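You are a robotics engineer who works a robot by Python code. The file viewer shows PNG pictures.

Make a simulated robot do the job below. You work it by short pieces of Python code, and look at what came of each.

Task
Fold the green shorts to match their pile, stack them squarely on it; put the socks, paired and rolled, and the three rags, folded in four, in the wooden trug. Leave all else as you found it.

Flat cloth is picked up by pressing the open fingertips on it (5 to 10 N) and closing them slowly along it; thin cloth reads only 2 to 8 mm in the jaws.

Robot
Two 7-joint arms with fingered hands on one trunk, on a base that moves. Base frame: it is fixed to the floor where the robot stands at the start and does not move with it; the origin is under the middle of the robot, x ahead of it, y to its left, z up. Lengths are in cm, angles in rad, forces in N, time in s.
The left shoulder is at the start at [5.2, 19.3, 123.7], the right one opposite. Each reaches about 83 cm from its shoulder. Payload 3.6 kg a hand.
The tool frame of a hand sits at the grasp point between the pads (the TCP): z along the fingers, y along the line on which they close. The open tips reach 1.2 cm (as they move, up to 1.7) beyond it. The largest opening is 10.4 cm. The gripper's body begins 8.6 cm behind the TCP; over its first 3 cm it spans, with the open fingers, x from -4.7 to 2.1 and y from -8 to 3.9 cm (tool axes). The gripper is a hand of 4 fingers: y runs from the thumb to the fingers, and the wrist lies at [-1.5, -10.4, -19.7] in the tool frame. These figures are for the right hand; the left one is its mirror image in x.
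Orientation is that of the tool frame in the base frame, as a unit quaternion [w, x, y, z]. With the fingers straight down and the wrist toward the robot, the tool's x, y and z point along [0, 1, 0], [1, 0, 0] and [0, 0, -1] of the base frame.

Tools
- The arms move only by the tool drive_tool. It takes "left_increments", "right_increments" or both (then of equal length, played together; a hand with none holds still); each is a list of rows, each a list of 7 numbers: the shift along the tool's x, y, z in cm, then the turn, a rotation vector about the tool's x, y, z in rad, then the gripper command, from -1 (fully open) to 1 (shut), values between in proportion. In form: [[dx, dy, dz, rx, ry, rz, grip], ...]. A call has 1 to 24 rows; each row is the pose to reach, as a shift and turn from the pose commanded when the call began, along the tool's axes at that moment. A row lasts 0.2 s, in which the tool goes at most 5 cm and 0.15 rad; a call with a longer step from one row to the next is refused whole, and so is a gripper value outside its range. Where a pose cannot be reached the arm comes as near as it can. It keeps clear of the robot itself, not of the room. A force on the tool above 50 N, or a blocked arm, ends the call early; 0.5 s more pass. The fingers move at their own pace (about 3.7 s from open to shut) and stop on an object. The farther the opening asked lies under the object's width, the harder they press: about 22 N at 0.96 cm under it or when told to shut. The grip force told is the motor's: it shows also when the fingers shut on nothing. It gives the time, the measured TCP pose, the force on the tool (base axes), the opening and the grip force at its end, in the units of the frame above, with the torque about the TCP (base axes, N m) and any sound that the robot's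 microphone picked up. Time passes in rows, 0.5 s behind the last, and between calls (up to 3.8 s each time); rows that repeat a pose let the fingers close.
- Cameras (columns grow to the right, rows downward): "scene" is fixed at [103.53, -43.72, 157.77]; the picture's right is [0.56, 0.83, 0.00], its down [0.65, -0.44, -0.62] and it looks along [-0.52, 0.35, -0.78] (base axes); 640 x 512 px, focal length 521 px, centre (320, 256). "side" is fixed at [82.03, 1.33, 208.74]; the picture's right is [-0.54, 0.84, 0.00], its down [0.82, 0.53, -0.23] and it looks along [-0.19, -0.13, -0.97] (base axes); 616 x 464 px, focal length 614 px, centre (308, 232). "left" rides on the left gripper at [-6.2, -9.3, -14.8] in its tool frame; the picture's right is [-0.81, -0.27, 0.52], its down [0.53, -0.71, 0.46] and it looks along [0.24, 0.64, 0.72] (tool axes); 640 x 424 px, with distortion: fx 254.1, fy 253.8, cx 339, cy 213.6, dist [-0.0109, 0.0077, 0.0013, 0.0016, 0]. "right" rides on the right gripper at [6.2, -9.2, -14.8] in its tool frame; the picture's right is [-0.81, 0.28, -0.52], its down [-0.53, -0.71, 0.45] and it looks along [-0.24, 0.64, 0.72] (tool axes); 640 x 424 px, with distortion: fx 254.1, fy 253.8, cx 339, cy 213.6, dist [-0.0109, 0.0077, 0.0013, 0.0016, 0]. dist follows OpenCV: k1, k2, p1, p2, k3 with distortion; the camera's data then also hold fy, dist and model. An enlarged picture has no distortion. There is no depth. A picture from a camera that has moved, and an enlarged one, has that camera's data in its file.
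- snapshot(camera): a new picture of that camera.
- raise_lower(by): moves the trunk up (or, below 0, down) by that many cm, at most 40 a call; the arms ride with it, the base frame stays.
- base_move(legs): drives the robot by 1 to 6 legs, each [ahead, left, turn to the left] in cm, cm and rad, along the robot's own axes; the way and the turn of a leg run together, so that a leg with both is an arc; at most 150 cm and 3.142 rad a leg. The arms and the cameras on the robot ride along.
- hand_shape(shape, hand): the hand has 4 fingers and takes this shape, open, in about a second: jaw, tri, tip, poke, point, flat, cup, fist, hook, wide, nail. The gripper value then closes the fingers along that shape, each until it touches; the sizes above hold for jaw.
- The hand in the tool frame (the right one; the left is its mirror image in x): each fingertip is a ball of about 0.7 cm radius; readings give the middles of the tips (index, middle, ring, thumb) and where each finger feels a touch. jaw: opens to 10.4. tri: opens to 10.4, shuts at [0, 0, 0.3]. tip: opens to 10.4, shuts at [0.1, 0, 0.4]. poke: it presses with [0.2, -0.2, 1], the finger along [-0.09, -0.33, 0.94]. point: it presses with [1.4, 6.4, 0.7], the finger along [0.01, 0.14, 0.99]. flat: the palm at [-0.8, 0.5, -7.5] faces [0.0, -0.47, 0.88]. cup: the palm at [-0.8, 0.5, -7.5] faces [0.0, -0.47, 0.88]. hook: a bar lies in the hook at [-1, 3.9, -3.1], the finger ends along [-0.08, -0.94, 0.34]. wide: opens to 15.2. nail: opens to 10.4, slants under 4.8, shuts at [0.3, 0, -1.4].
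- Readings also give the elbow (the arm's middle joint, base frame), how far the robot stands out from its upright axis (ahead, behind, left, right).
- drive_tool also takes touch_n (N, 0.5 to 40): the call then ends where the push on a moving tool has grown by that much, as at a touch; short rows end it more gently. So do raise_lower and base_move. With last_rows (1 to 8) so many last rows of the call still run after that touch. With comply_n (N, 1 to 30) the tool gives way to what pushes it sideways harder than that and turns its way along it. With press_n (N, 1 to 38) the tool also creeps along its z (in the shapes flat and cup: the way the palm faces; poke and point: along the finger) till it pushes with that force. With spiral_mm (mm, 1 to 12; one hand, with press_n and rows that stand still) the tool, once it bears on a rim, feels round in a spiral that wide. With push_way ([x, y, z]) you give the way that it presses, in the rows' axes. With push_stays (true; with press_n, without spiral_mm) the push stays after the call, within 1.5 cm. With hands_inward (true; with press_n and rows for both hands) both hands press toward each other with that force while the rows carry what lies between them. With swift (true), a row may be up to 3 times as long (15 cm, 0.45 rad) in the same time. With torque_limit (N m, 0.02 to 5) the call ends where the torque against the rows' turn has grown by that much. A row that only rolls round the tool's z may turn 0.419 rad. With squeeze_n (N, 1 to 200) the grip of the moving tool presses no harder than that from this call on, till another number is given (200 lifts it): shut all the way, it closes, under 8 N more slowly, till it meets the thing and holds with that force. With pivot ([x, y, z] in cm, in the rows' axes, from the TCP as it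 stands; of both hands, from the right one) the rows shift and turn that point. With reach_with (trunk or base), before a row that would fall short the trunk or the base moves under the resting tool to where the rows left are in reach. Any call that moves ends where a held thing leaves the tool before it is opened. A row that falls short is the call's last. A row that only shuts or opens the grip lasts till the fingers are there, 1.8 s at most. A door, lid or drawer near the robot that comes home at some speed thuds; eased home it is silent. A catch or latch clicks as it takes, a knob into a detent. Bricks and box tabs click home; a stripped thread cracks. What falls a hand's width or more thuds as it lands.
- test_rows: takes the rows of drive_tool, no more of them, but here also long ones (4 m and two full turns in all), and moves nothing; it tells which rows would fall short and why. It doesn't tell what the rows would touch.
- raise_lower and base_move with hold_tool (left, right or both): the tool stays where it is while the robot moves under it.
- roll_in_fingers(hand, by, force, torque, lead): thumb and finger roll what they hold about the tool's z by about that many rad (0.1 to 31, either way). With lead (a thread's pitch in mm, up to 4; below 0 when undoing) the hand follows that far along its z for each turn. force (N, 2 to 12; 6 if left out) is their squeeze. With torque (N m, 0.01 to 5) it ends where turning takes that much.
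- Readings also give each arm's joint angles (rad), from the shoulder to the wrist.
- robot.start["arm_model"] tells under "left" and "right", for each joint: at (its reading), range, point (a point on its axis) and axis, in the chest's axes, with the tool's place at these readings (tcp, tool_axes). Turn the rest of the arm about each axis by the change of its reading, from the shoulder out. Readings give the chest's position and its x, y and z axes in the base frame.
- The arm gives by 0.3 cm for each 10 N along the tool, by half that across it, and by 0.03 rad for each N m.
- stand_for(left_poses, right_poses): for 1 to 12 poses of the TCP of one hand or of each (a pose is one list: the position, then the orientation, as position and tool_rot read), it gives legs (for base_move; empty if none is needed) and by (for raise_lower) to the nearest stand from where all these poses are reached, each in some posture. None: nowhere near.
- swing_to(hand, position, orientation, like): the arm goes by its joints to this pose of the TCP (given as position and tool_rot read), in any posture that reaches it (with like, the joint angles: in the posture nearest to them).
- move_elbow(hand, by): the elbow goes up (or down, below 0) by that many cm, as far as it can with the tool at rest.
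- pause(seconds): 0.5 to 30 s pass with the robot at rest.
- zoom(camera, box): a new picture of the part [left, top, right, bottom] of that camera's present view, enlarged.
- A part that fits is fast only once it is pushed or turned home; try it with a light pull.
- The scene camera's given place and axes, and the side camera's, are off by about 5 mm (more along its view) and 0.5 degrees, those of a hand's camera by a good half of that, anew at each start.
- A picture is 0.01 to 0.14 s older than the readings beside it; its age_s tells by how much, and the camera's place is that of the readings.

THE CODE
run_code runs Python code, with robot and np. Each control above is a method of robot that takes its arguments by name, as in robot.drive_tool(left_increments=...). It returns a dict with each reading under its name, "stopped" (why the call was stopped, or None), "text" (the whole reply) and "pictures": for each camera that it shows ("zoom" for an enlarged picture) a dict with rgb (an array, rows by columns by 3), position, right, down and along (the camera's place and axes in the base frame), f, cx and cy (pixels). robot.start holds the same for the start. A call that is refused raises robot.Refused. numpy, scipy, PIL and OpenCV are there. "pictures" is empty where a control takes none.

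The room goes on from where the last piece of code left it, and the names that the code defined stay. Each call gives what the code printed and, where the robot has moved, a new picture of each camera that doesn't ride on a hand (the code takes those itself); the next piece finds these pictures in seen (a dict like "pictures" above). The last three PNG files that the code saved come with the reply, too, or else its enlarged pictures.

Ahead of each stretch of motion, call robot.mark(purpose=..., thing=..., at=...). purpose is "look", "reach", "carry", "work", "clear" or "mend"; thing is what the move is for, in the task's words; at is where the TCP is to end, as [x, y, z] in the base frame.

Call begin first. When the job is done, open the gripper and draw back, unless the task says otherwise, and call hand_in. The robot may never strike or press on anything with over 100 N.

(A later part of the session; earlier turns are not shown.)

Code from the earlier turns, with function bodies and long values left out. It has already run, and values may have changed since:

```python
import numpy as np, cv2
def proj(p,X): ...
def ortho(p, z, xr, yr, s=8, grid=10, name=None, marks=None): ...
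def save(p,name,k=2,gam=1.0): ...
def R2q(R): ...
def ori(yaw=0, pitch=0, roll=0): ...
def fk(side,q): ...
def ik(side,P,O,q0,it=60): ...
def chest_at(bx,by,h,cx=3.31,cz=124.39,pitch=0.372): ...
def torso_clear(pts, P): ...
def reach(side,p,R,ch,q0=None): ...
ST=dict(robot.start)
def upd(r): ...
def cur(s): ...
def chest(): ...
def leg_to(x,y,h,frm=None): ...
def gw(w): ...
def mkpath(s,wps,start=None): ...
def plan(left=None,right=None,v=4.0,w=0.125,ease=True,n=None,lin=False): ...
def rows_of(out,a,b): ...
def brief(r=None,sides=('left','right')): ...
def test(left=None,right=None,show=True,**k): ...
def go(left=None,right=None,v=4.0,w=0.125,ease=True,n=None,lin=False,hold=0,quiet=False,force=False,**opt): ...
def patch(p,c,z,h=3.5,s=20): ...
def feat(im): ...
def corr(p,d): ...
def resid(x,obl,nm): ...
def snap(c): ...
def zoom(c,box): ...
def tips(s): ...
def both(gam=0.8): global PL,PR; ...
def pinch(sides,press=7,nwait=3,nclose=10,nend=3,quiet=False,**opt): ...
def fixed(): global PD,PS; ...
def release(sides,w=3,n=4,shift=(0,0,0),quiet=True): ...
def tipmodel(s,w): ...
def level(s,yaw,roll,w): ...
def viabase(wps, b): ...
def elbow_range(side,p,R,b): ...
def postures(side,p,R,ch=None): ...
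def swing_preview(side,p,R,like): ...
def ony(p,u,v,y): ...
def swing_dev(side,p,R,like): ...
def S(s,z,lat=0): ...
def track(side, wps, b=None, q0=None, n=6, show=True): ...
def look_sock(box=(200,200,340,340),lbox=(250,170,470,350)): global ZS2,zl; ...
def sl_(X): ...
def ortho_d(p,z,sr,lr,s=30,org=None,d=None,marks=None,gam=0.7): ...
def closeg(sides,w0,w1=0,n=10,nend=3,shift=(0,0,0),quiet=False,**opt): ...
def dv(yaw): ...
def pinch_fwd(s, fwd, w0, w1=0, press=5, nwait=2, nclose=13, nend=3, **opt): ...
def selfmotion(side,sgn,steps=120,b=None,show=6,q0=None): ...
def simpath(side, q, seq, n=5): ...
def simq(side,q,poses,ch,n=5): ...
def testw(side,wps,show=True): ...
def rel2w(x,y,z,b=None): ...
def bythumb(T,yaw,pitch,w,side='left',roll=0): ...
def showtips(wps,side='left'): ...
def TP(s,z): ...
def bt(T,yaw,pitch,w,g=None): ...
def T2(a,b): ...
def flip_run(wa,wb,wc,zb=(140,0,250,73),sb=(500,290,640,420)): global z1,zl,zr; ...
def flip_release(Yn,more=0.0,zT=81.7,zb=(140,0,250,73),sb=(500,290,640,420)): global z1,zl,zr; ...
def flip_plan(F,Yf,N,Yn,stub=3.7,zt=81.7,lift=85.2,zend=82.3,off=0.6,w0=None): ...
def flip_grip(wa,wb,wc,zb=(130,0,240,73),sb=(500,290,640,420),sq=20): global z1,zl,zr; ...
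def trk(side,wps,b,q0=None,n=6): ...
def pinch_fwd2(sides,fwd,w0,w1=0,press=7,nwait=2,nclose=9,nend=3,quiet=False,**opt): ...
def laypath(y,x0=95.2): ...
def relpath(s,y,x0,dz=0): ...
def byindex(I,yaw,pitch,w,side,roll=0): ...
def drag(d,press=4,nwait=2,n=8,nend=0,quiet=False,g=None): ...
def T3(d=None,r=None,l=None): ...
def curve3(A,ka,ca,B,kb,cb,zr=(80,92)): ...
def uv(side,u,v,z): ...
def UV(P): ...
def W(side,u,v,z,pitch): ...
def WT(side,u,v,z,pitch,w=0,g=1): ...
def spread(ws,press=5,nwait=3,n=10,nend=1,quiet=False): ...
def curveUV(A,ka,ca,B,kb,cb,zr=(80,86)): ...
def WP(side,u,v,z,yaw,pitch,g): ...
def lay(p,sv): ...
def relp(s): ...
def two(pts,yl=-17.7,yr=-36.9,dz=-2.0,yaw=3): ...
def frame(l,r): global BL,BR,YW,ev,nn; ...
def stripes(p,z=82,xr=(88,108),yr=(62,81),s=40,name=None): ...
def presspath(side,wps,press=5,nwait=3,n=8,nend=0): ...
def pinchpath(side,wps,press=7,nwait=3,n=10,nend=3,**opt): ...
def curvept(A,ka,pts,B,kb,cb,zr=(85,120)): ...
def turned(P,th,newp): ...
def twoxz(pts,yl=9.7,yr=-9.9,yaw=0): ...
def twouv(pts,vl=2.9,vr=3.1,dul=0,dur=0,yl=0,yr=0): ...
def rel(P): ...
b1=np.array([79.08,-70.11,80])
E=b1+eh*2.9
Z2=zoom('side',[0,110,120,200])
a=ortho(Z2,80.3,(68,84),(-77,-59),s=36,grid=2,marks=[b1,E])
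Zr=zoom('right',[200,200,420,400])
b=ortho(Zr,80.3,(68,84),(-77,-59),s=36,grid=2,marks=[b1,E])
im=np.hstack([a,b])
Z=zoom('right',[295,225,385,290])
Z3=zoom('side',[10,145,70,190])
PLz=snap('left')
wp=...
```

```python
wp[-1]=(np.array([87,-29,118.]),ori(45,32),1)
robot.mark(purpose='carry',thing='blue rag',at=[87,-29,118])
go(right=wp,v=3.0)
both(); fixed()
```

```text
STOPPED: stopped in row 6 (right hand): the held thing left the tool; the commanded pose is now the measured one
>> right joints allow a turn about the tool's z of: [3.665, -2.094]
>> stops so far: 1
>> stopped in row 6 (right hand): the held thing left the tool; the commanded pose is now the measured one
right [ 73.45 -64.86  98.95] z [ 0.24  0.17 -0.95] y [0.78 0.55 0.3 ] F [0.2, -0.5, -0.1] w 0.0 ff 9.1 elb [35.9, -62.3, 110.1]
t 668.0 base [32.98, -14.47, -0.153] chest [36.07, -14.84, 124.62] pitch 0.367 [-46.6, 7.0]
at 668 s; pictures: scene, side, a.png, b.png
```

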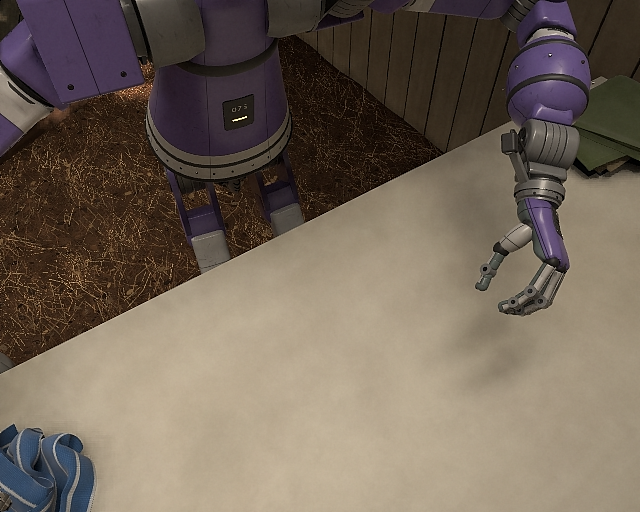

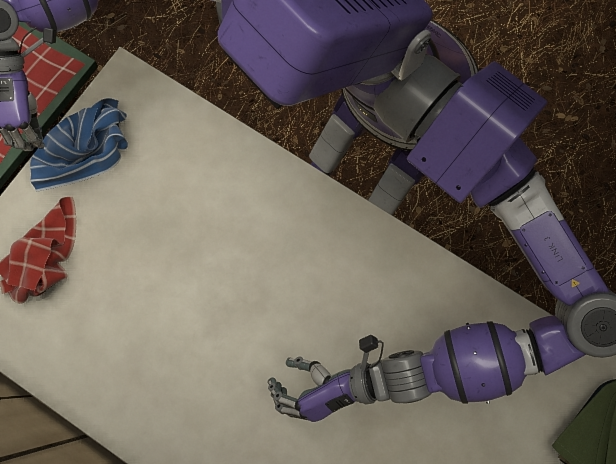

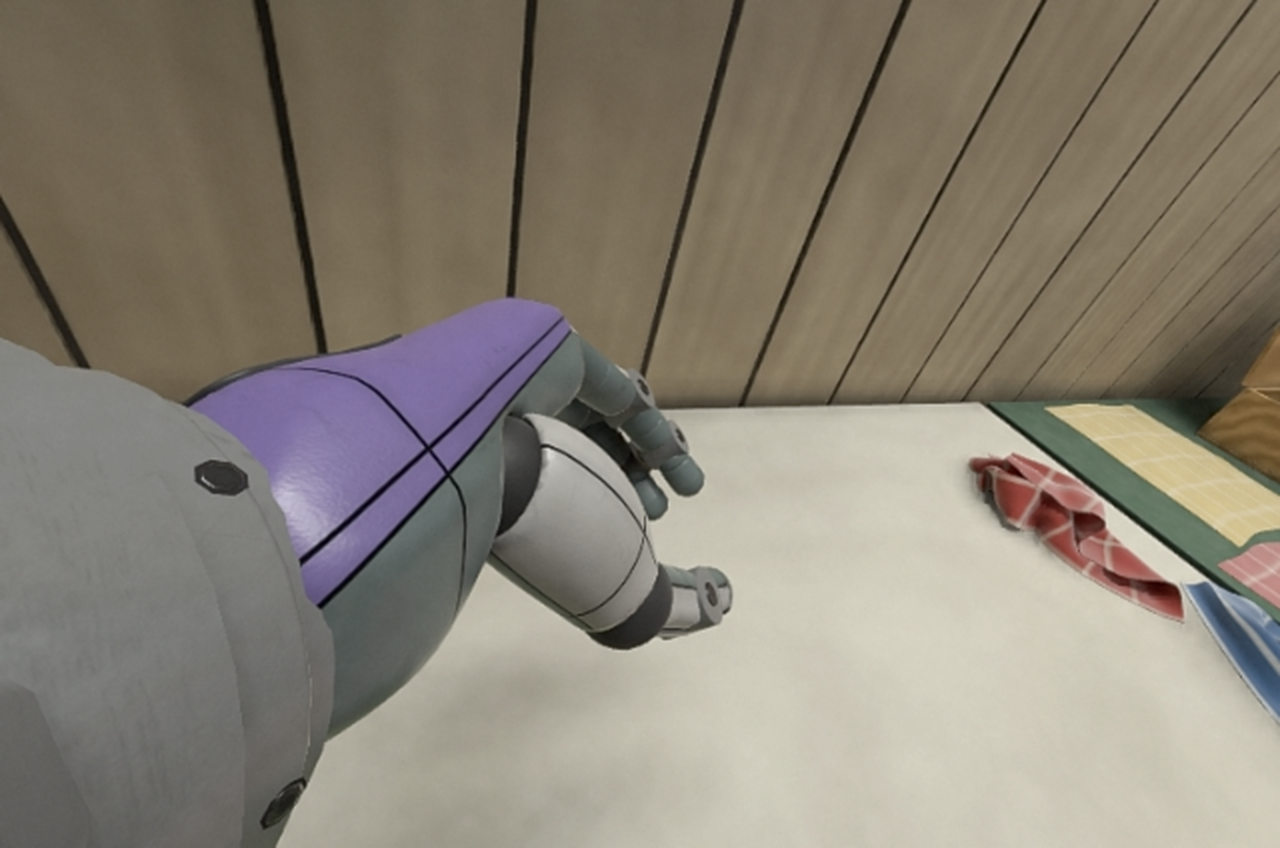

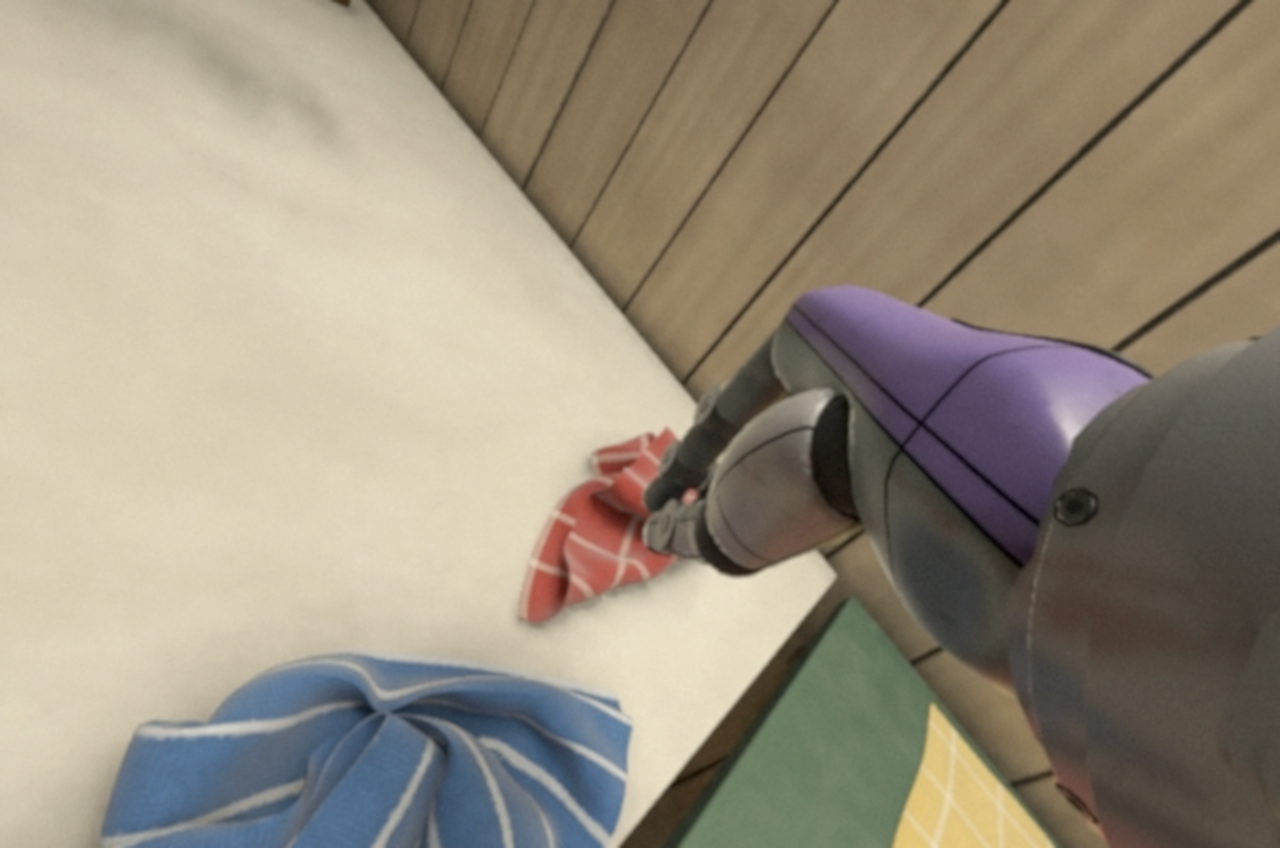

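```python
ZB=zoom('side',[20,95,140,195]); save(ZB,'c.png',1.5,0.8)
Zr=zoom('right',[180,290,360,424])
a=ortho(ZB,80.3,(66,85),(-77,-58),s=34,grid=2)
b=ortho(Zr,80.3,(66,85),(-77,-58),s=34,grid=2)
save(np.hstack([a,b]),'a.png',1,0.8)
ZL=zoom('left',[560,270,640,370]); save(ZL,'b.png',1.5,0.8)
```

```text
at 668 s; pictures: c.png, a.png, b.png
```

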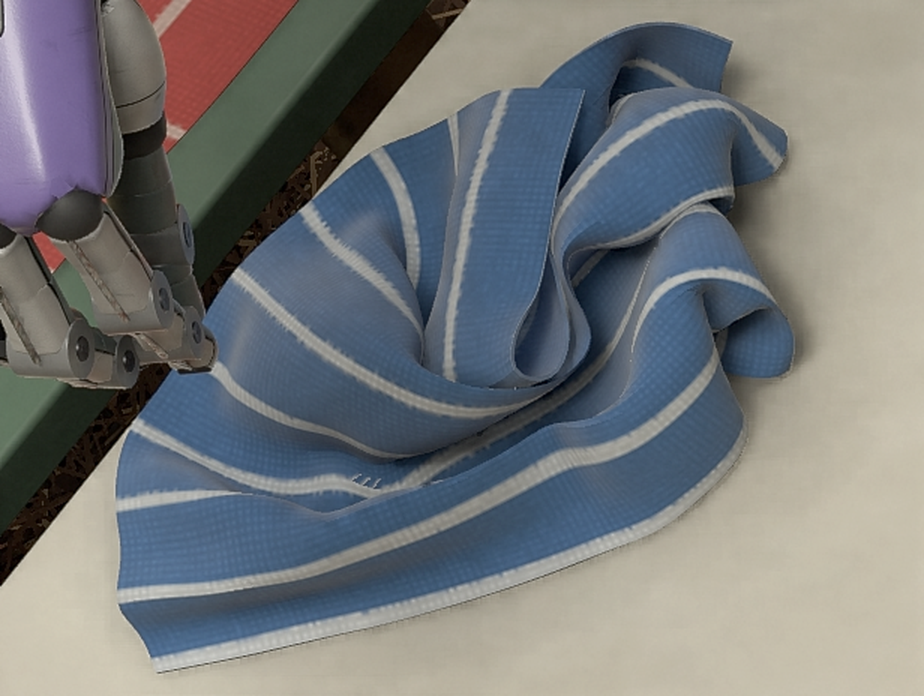

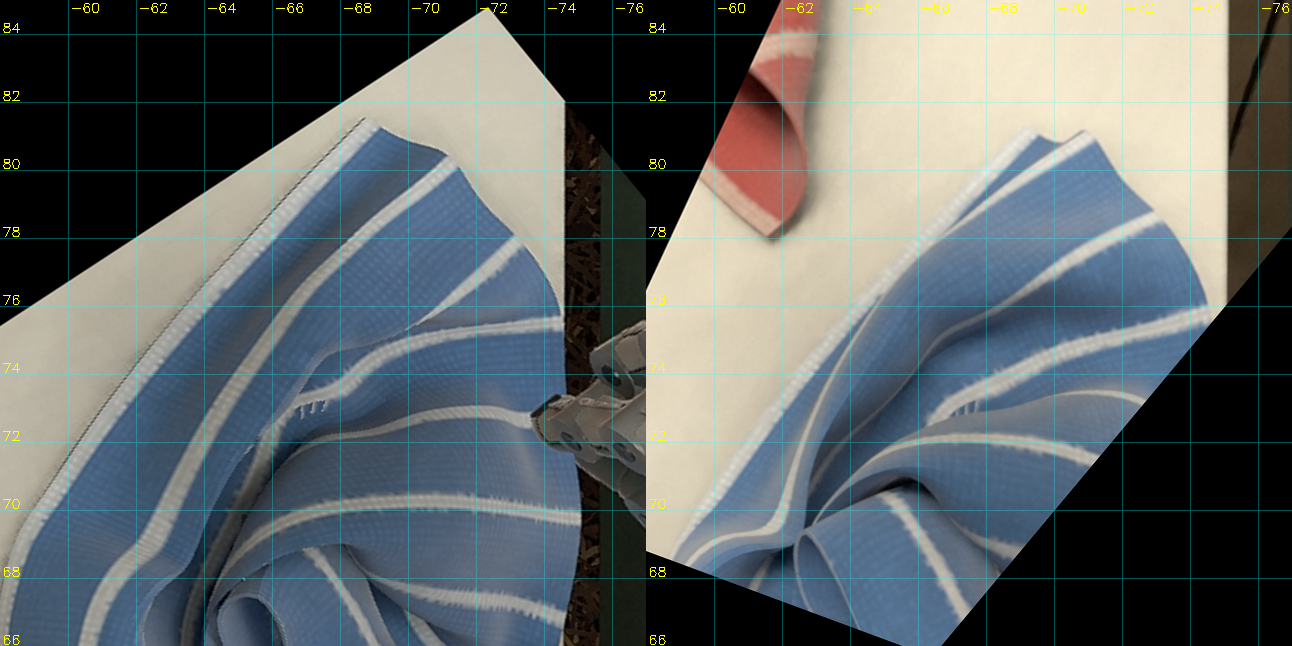

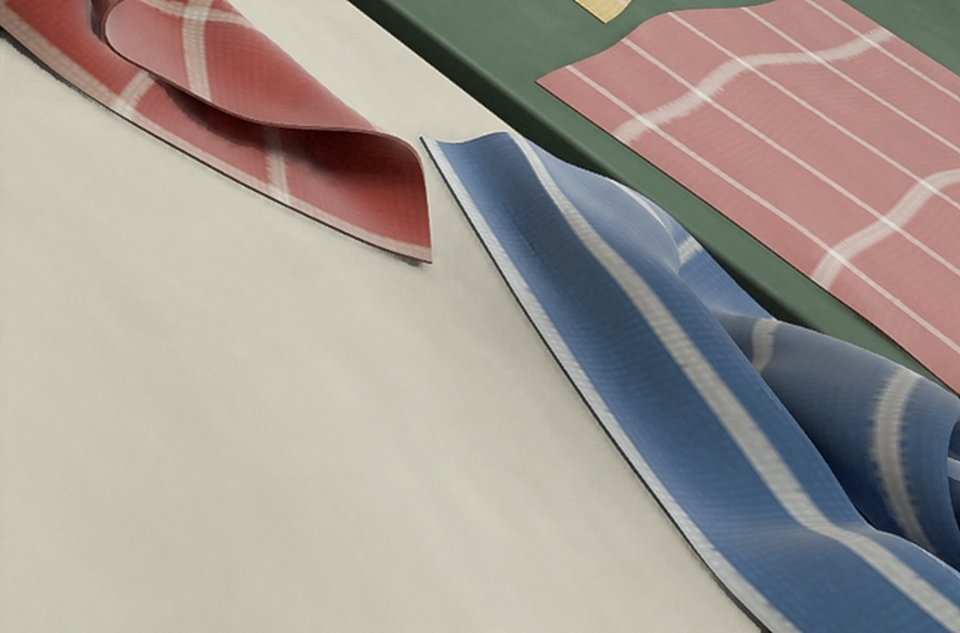

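```python
b1=np.array([81.3,-69.3,80]); eh=np.array([-0.72,0.694,0]); nh=np.array([0.694,0.72,0])
E=b1+eh*2.8
w0=2.9; Rg=ori(46,-2); tm=tipmodel('right',w0)
Pg=E+nh*(0.4-tm[0][1])+[0,0,1.6]
print(Pg,(Pg+Rg.apply(tm)).round(2))
robot.mark(purpose='mend',thing='blue rag',at=Pg.round(1).tolist())
go(right=[(Pg+[-1.2,1,9],ori(43,4),gw(w0)),(Pg+[0,0,3],Rg,gw(w0)),(Pg,Rg,gw(w0))],v=2.6,hold=1)
print(tips('right'))
Z=zoom('right',[230,200,430,350]); save(Z,'a.png',1.5,0.8)
ZL=zoom('left',[560,260,640,340]); save(ZL,'b.png',1.5,0.8)
```

```text
[ 78.0348 -68.6528  81.6   ] [[ 79.1  -66.64  81.12]
 [ 80.36 -67.86  81.12]
 [ 81.54 -68.91  81.48]
 [ 76.5  -70.24  81.42]]
N 9 | right hand would fall short: row 8, 9 (row 8: the arm is stretched; short by 0.4 cm and 0.0 rad; the last pose is in reach with the trunk moved by -10.0 cm; with reach_with the robot looks for a place from which the rows are in reach)
Traceback (most recent call last):
  File "code287", line 7, in <module>
    go(right=[(Pg+[-1.2,1,9],ori(43,4),gw(w0)),(Pg+[0,0,3],Rg,gw(w0)),(Pg,Rg,gw(w0))],v=2.6,hold=1)
    ~~^^^^^^^^^^^^^^^^^^^^^^^^^^^^^^^^^^^^^^^^^^^^^^^^^^^^^^^^^^^^^^^^^^^^^^^^^^^^^^^^^^^^^^^^^^^^^
  File "code11", line 22, in go
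    if not force and not test(left,right,show=False,v=v,w=w,ease=ease,n=n,lin=lin): raise RuntimeError('path falls short; not run')
                                                                                    ^^^^^^^^^^^^^^^^^^^^^^^^^^^^^^^^^^^^^^^^^^^^^^^
RuntimeError: path falls short; not run
at 668 s; pictures: scene, side
```

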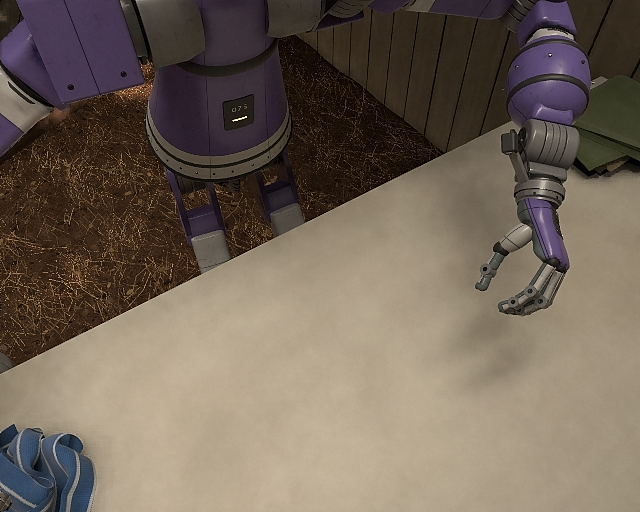

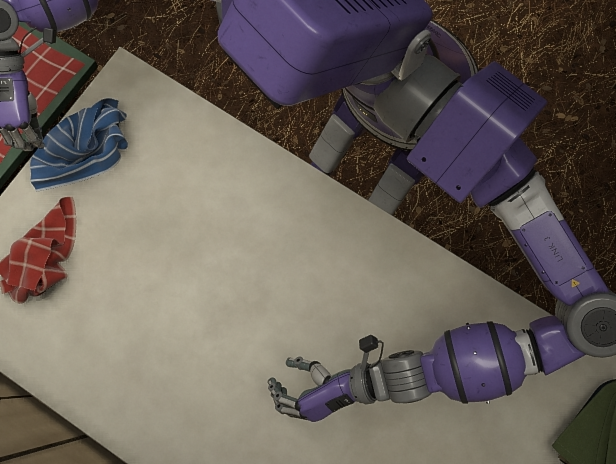

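```python
robot.mark(purpose='mend',thing='blue rag',at=Pg.round(1).tolist())
r=upd(robot.base_move(legs=[leg_to(33.0,-21.5,-0.15)])); brief(r)
go(right=[(Pg+[-1.2,-0.5,9],ori(43,4),gw(w0)),(Pg+[0,0,3],Rg,gw(w0)),(Pg,Rg,gw(w0))],v=2.6,hold=1)
print(tips('right'))
Z=zoom('right',[230,200,430,350]); save(Z,'a.png',1.5,0.8)
PL=snap('left'); u,v,_=proj(PL,Pg); print(u,v)
u=min(u,595); ZL=zoom('left',[u-45,v-35,u+45,v+25]); save(ZL,'b.png',1.5,0.8)
```

```text
>> stops so far: 1
left [84.   -8.67 99.  ] z [ 0.02 -0.77 -0.64] y [ 0.99 -0.06  0.1 ] F [-0.5, -0.1, -0.4] w 2.9 ff 0.1 elb [52.1, 25.7, 117.9]
right [ 73.75 -71.55  98.92] z [ 0.24  0.18 -0.95] y [0.78 0.55 0.3 ] F [0.3, -0.3, -0.4] w 0.0 ff 3.1 elb [36.2, -69.1, 110.1]
t 669.6 base [32.84, -20.99, -0.149] chest [36.12, -21.74, 124.62] pitch 0.367 [-46.6, 7.0]
>> right joints allow a turn about the tool's z of: [3.316, -0.349]
>> stops so far: 1
right [ 77.98 -68.62  81.63] z [-0.02 -0.02 -1.  ] y [ 0.69  0.72 -0.03] F [0.3, -0.2, -0.1] w 2.99 ff 0.1 elb [46.6, -64.3, 106.3]
t 671.8 base [32.84, -21.01, -0.149] chest [36.11, -21.68, 124.62] pitch 0.367 [-46.6, 7.0]
[[ 78.91 -66.69  81.16]
 [ 80.31 -67.82  81.19]
 [ 81.4  -68.91  81.56]
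 [ 76.42 -70.24  81.44]]
600.3573711048336 308.98073472684456
at 672 s; pictures: scene, side, a.png, b.png
```

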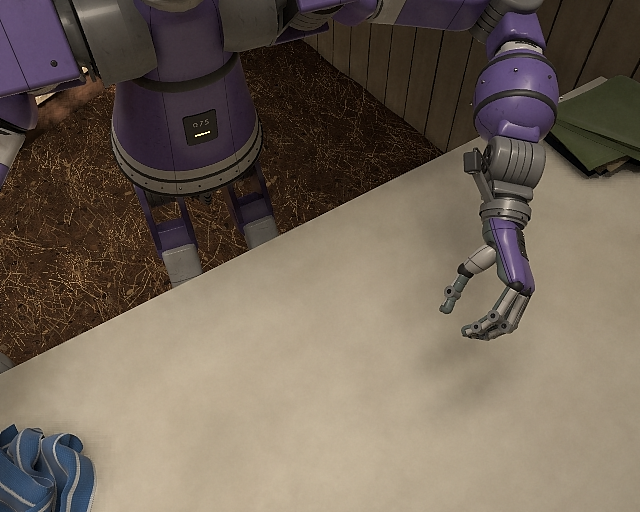

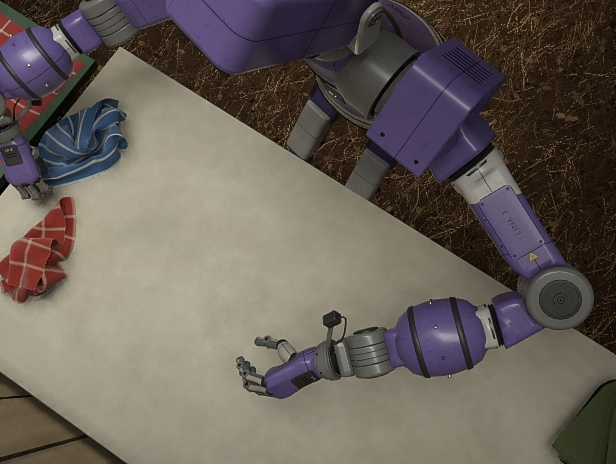

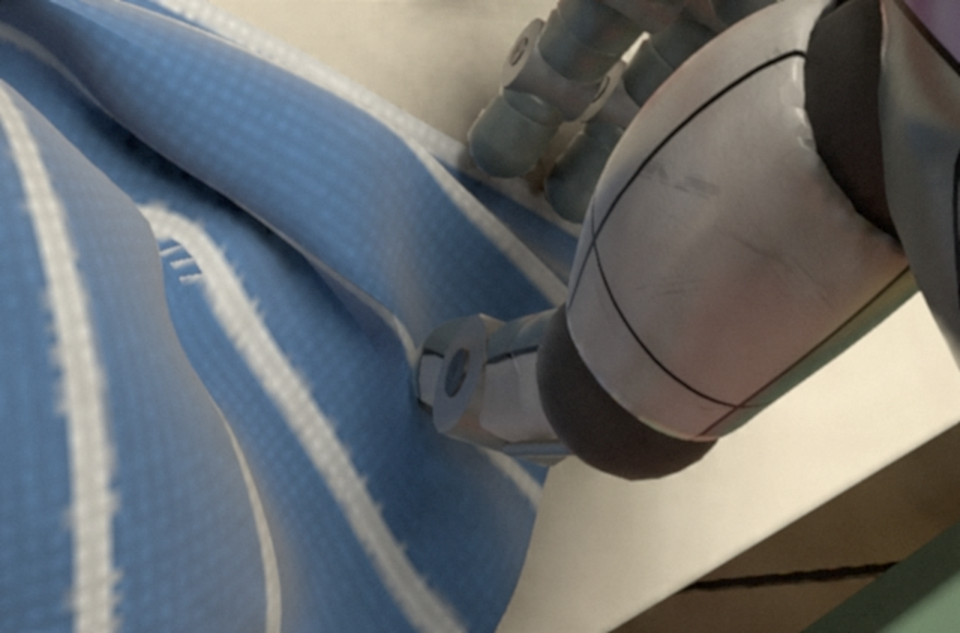

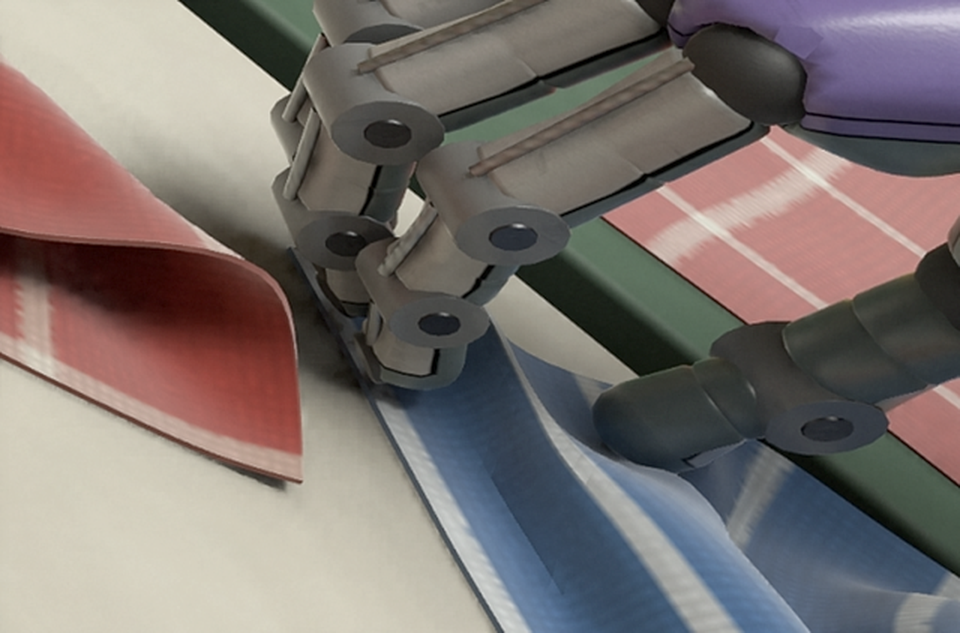

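```python
pinch(['right'],press=8,squeeze_n=14)
p,R=cur('right')
robot.mark(purpose='carry',thing='blue rag',at=[87,-36,118])
go(right=[(p+[-0.3,0,2],ori(46,0),1),(p+[-1.5,0.6,6],ori(45,6),1)],v=2.0)
print(np.round(ST['right_fingertips'],2))
Z=zoom('right',[270,200,410,310]); save(Z,'a.png',1.5,0.7)
PL=snap('left'); u,v,_=proj(PL,cur('right')[0]); print(u,v)
u=min(u,595); ZL=zoom('left',[u-45,v-25,u+45,v+35]); save(ZL,'b.png',1.5,0.8)
```

```text
>> left_mean force: [-0.03, 0.08, 0.1]
>> right_mean force: [0.73, 0.21, 7.04]
>> right joints allow a turn about the tool's z of: [3.316, -0.349]
>> stops so far: 1
right [ 78.14 -68.56  81.17] z [-0.02 -0.02 -1.  ] y [ 0.69  0.72 -0.03] F [0.1, -0.5, 8.2] w 0.7 ff 13.7 elb [46.9, -64.0, 106.2]
t 676.2 base [32.84, -21.01, -0.149] chest [36.07, -21.64, 124.62] pitch 0.367 [-46.6, 7.0]
>> right joints allow a turn about the tool's z of: [4.014, -0.873]
>> stops so far: 1
right [ 76.53 -68.03  86.83] z [ 0.07  0.06 -1.  ] y [0.7 0.7 0.1] F [0.3, -0.3, -0.4] w 0.59 ff 13.4 elb [42.2, -66.2, 106.6]
t 677.3 base [32.84, -21.01, -0.147] chest [36.09, -21.68, 124.62] pitch 0.367 [-46.6, 7.0]
[[ 0.63  0.97  0.39]
 [-1.    0.79  0.22]
 [-2.7   0.52 -0.02]
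 [ 0.17 -0.28  0.11]]
632.7940565683133 301.3887495680988
at 677 s; pictures: scene, side, a.png, b.png
```

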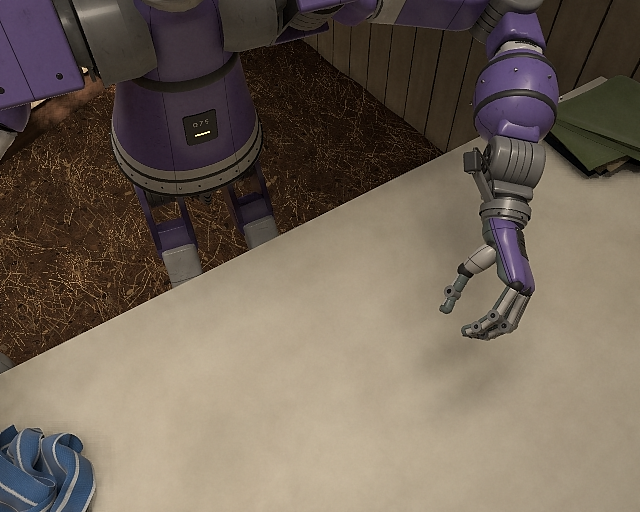

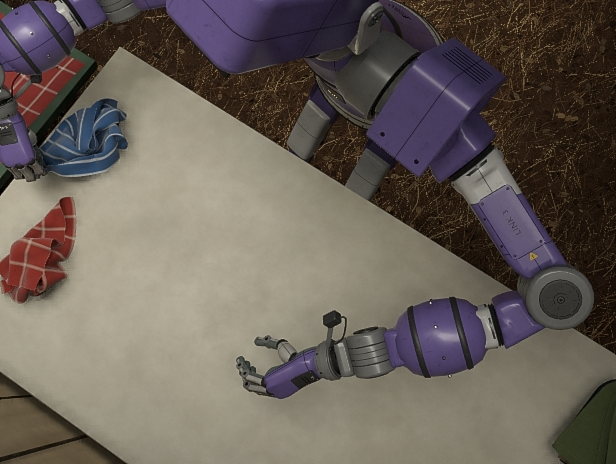

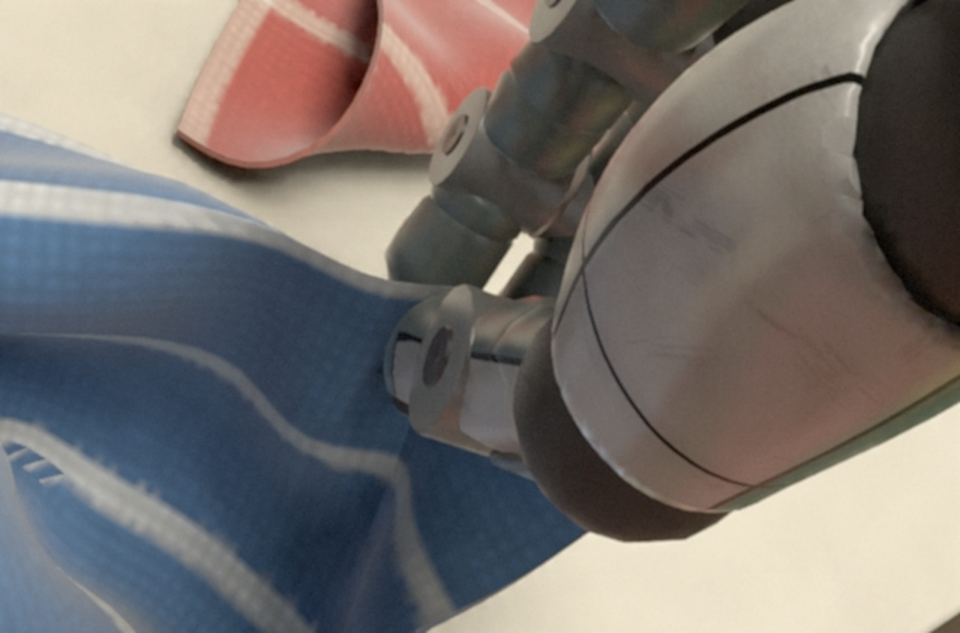

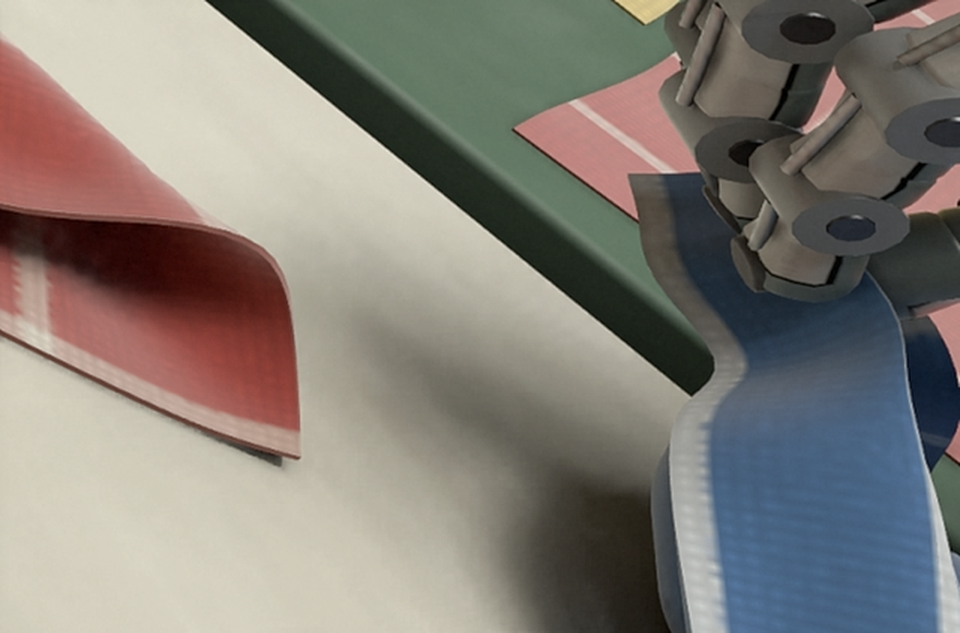

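```python
wp=[(np.array([74,-66,95.]),ori(42,12),1),(np.array([73,-60,107.]),ori(42,22),1),(np.array([78,-48,116.]),ori(43,29),1),(np.array([87,-34,118.]),ori(45,32),1)]
robot.mark(purpose='carry',thing='blue rag',at=[87,-34,118])
go(right=wp,v=2.7)
print(np.round(ST['right_fingertips'],2))
both(); fixed()
```

```text
>> right joints allow a turn about the tool's z of: [2.793, -2.967]
>> stops so far: 1
right [ 86.99 -34.04 117.98] z [ 0.37  0.38 -0.85] y [0.6  0.6  0.53] F [0.2, -0.4, -0.5] w 0.59 ff 13.9 elb [55.4, -61.2, 111.1]
t 682.4 base [32.84, -21.01, -0.149] chest [36.11, -21.69, 124.6] pitch 0.367 [-46.6, 7.0]
[[ 0.63  0.97  0.39]
 [-1.    0.79  0.22]
 [-2.7   0.52 -0.02]
 [ 0.17 -0.28  0.11]]
at 684 s; pictures: scene, side, a.png, b.png
```

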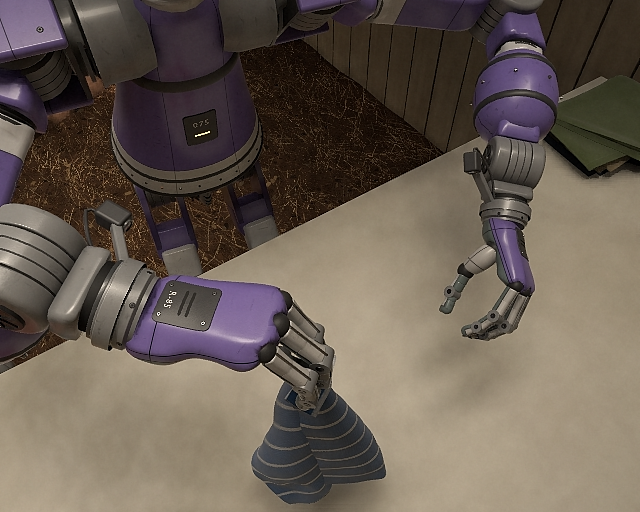

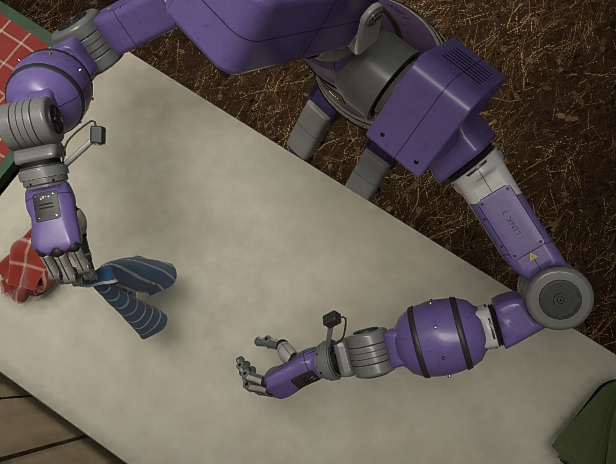

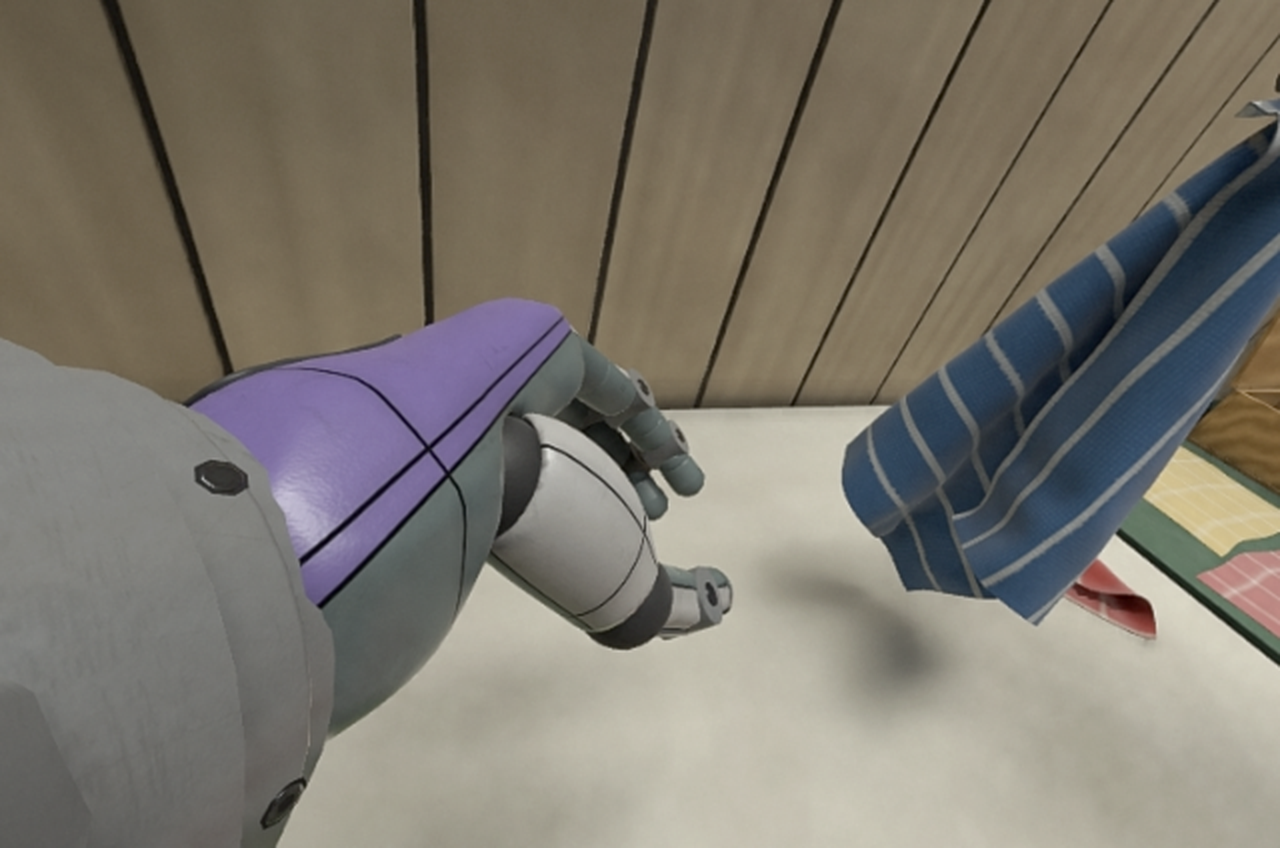

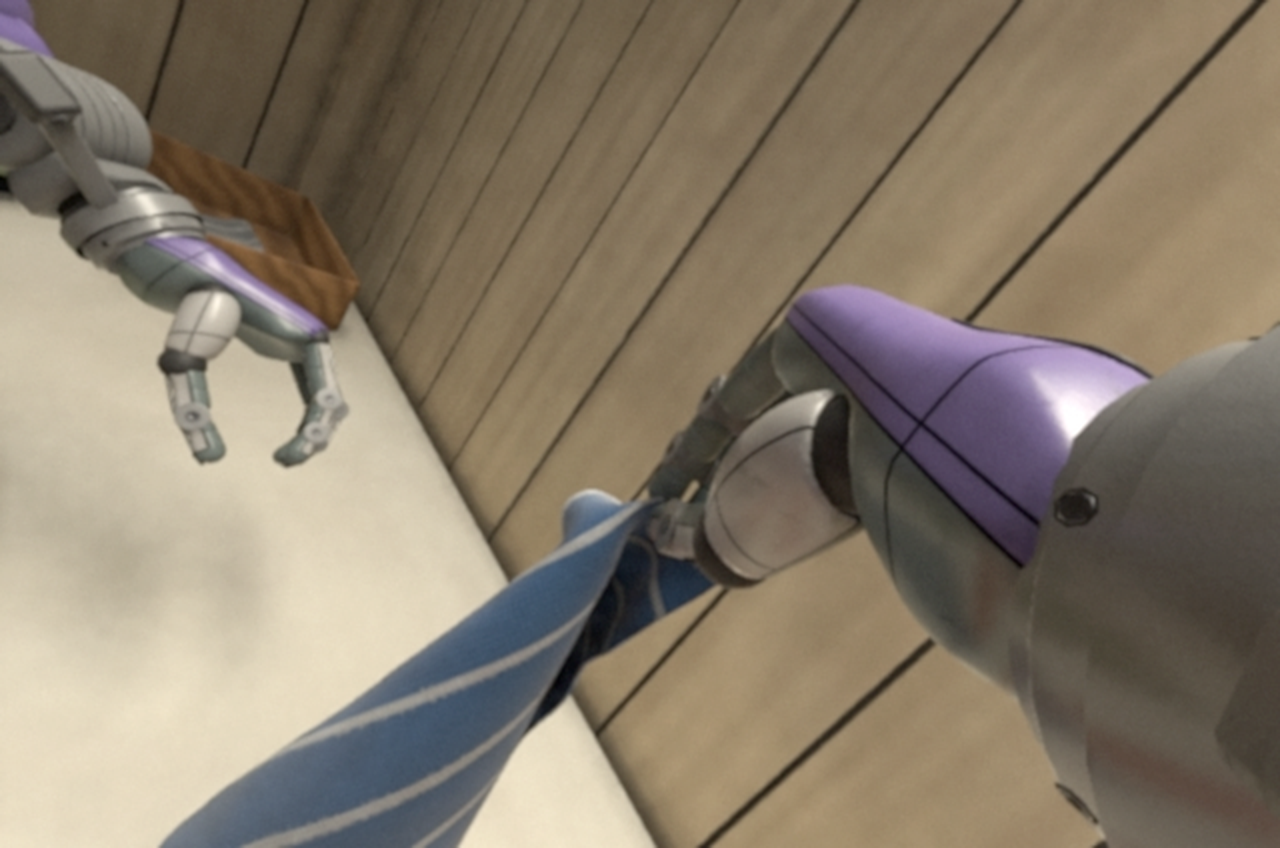

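```python
ZD=zoom('side',[70,240,203,340]); ZS=zoom('scene',[235,380,400,512]); ZL=zoom('left',[400,40,640,330])
save(ZD,'a.png',2,0.7); save(ZS,'b.png',2,0.6); save(ZL,'c.png',2,0.7)
print(ZD['rgb'].shape,ZS['rgb'].shape,ZL['rgb'].shape)
```

```text
(464, 616, 3) (512, 640, 3) (422, 640, 3)
at 688 s; pictures: a.png, b.png, c.png
```

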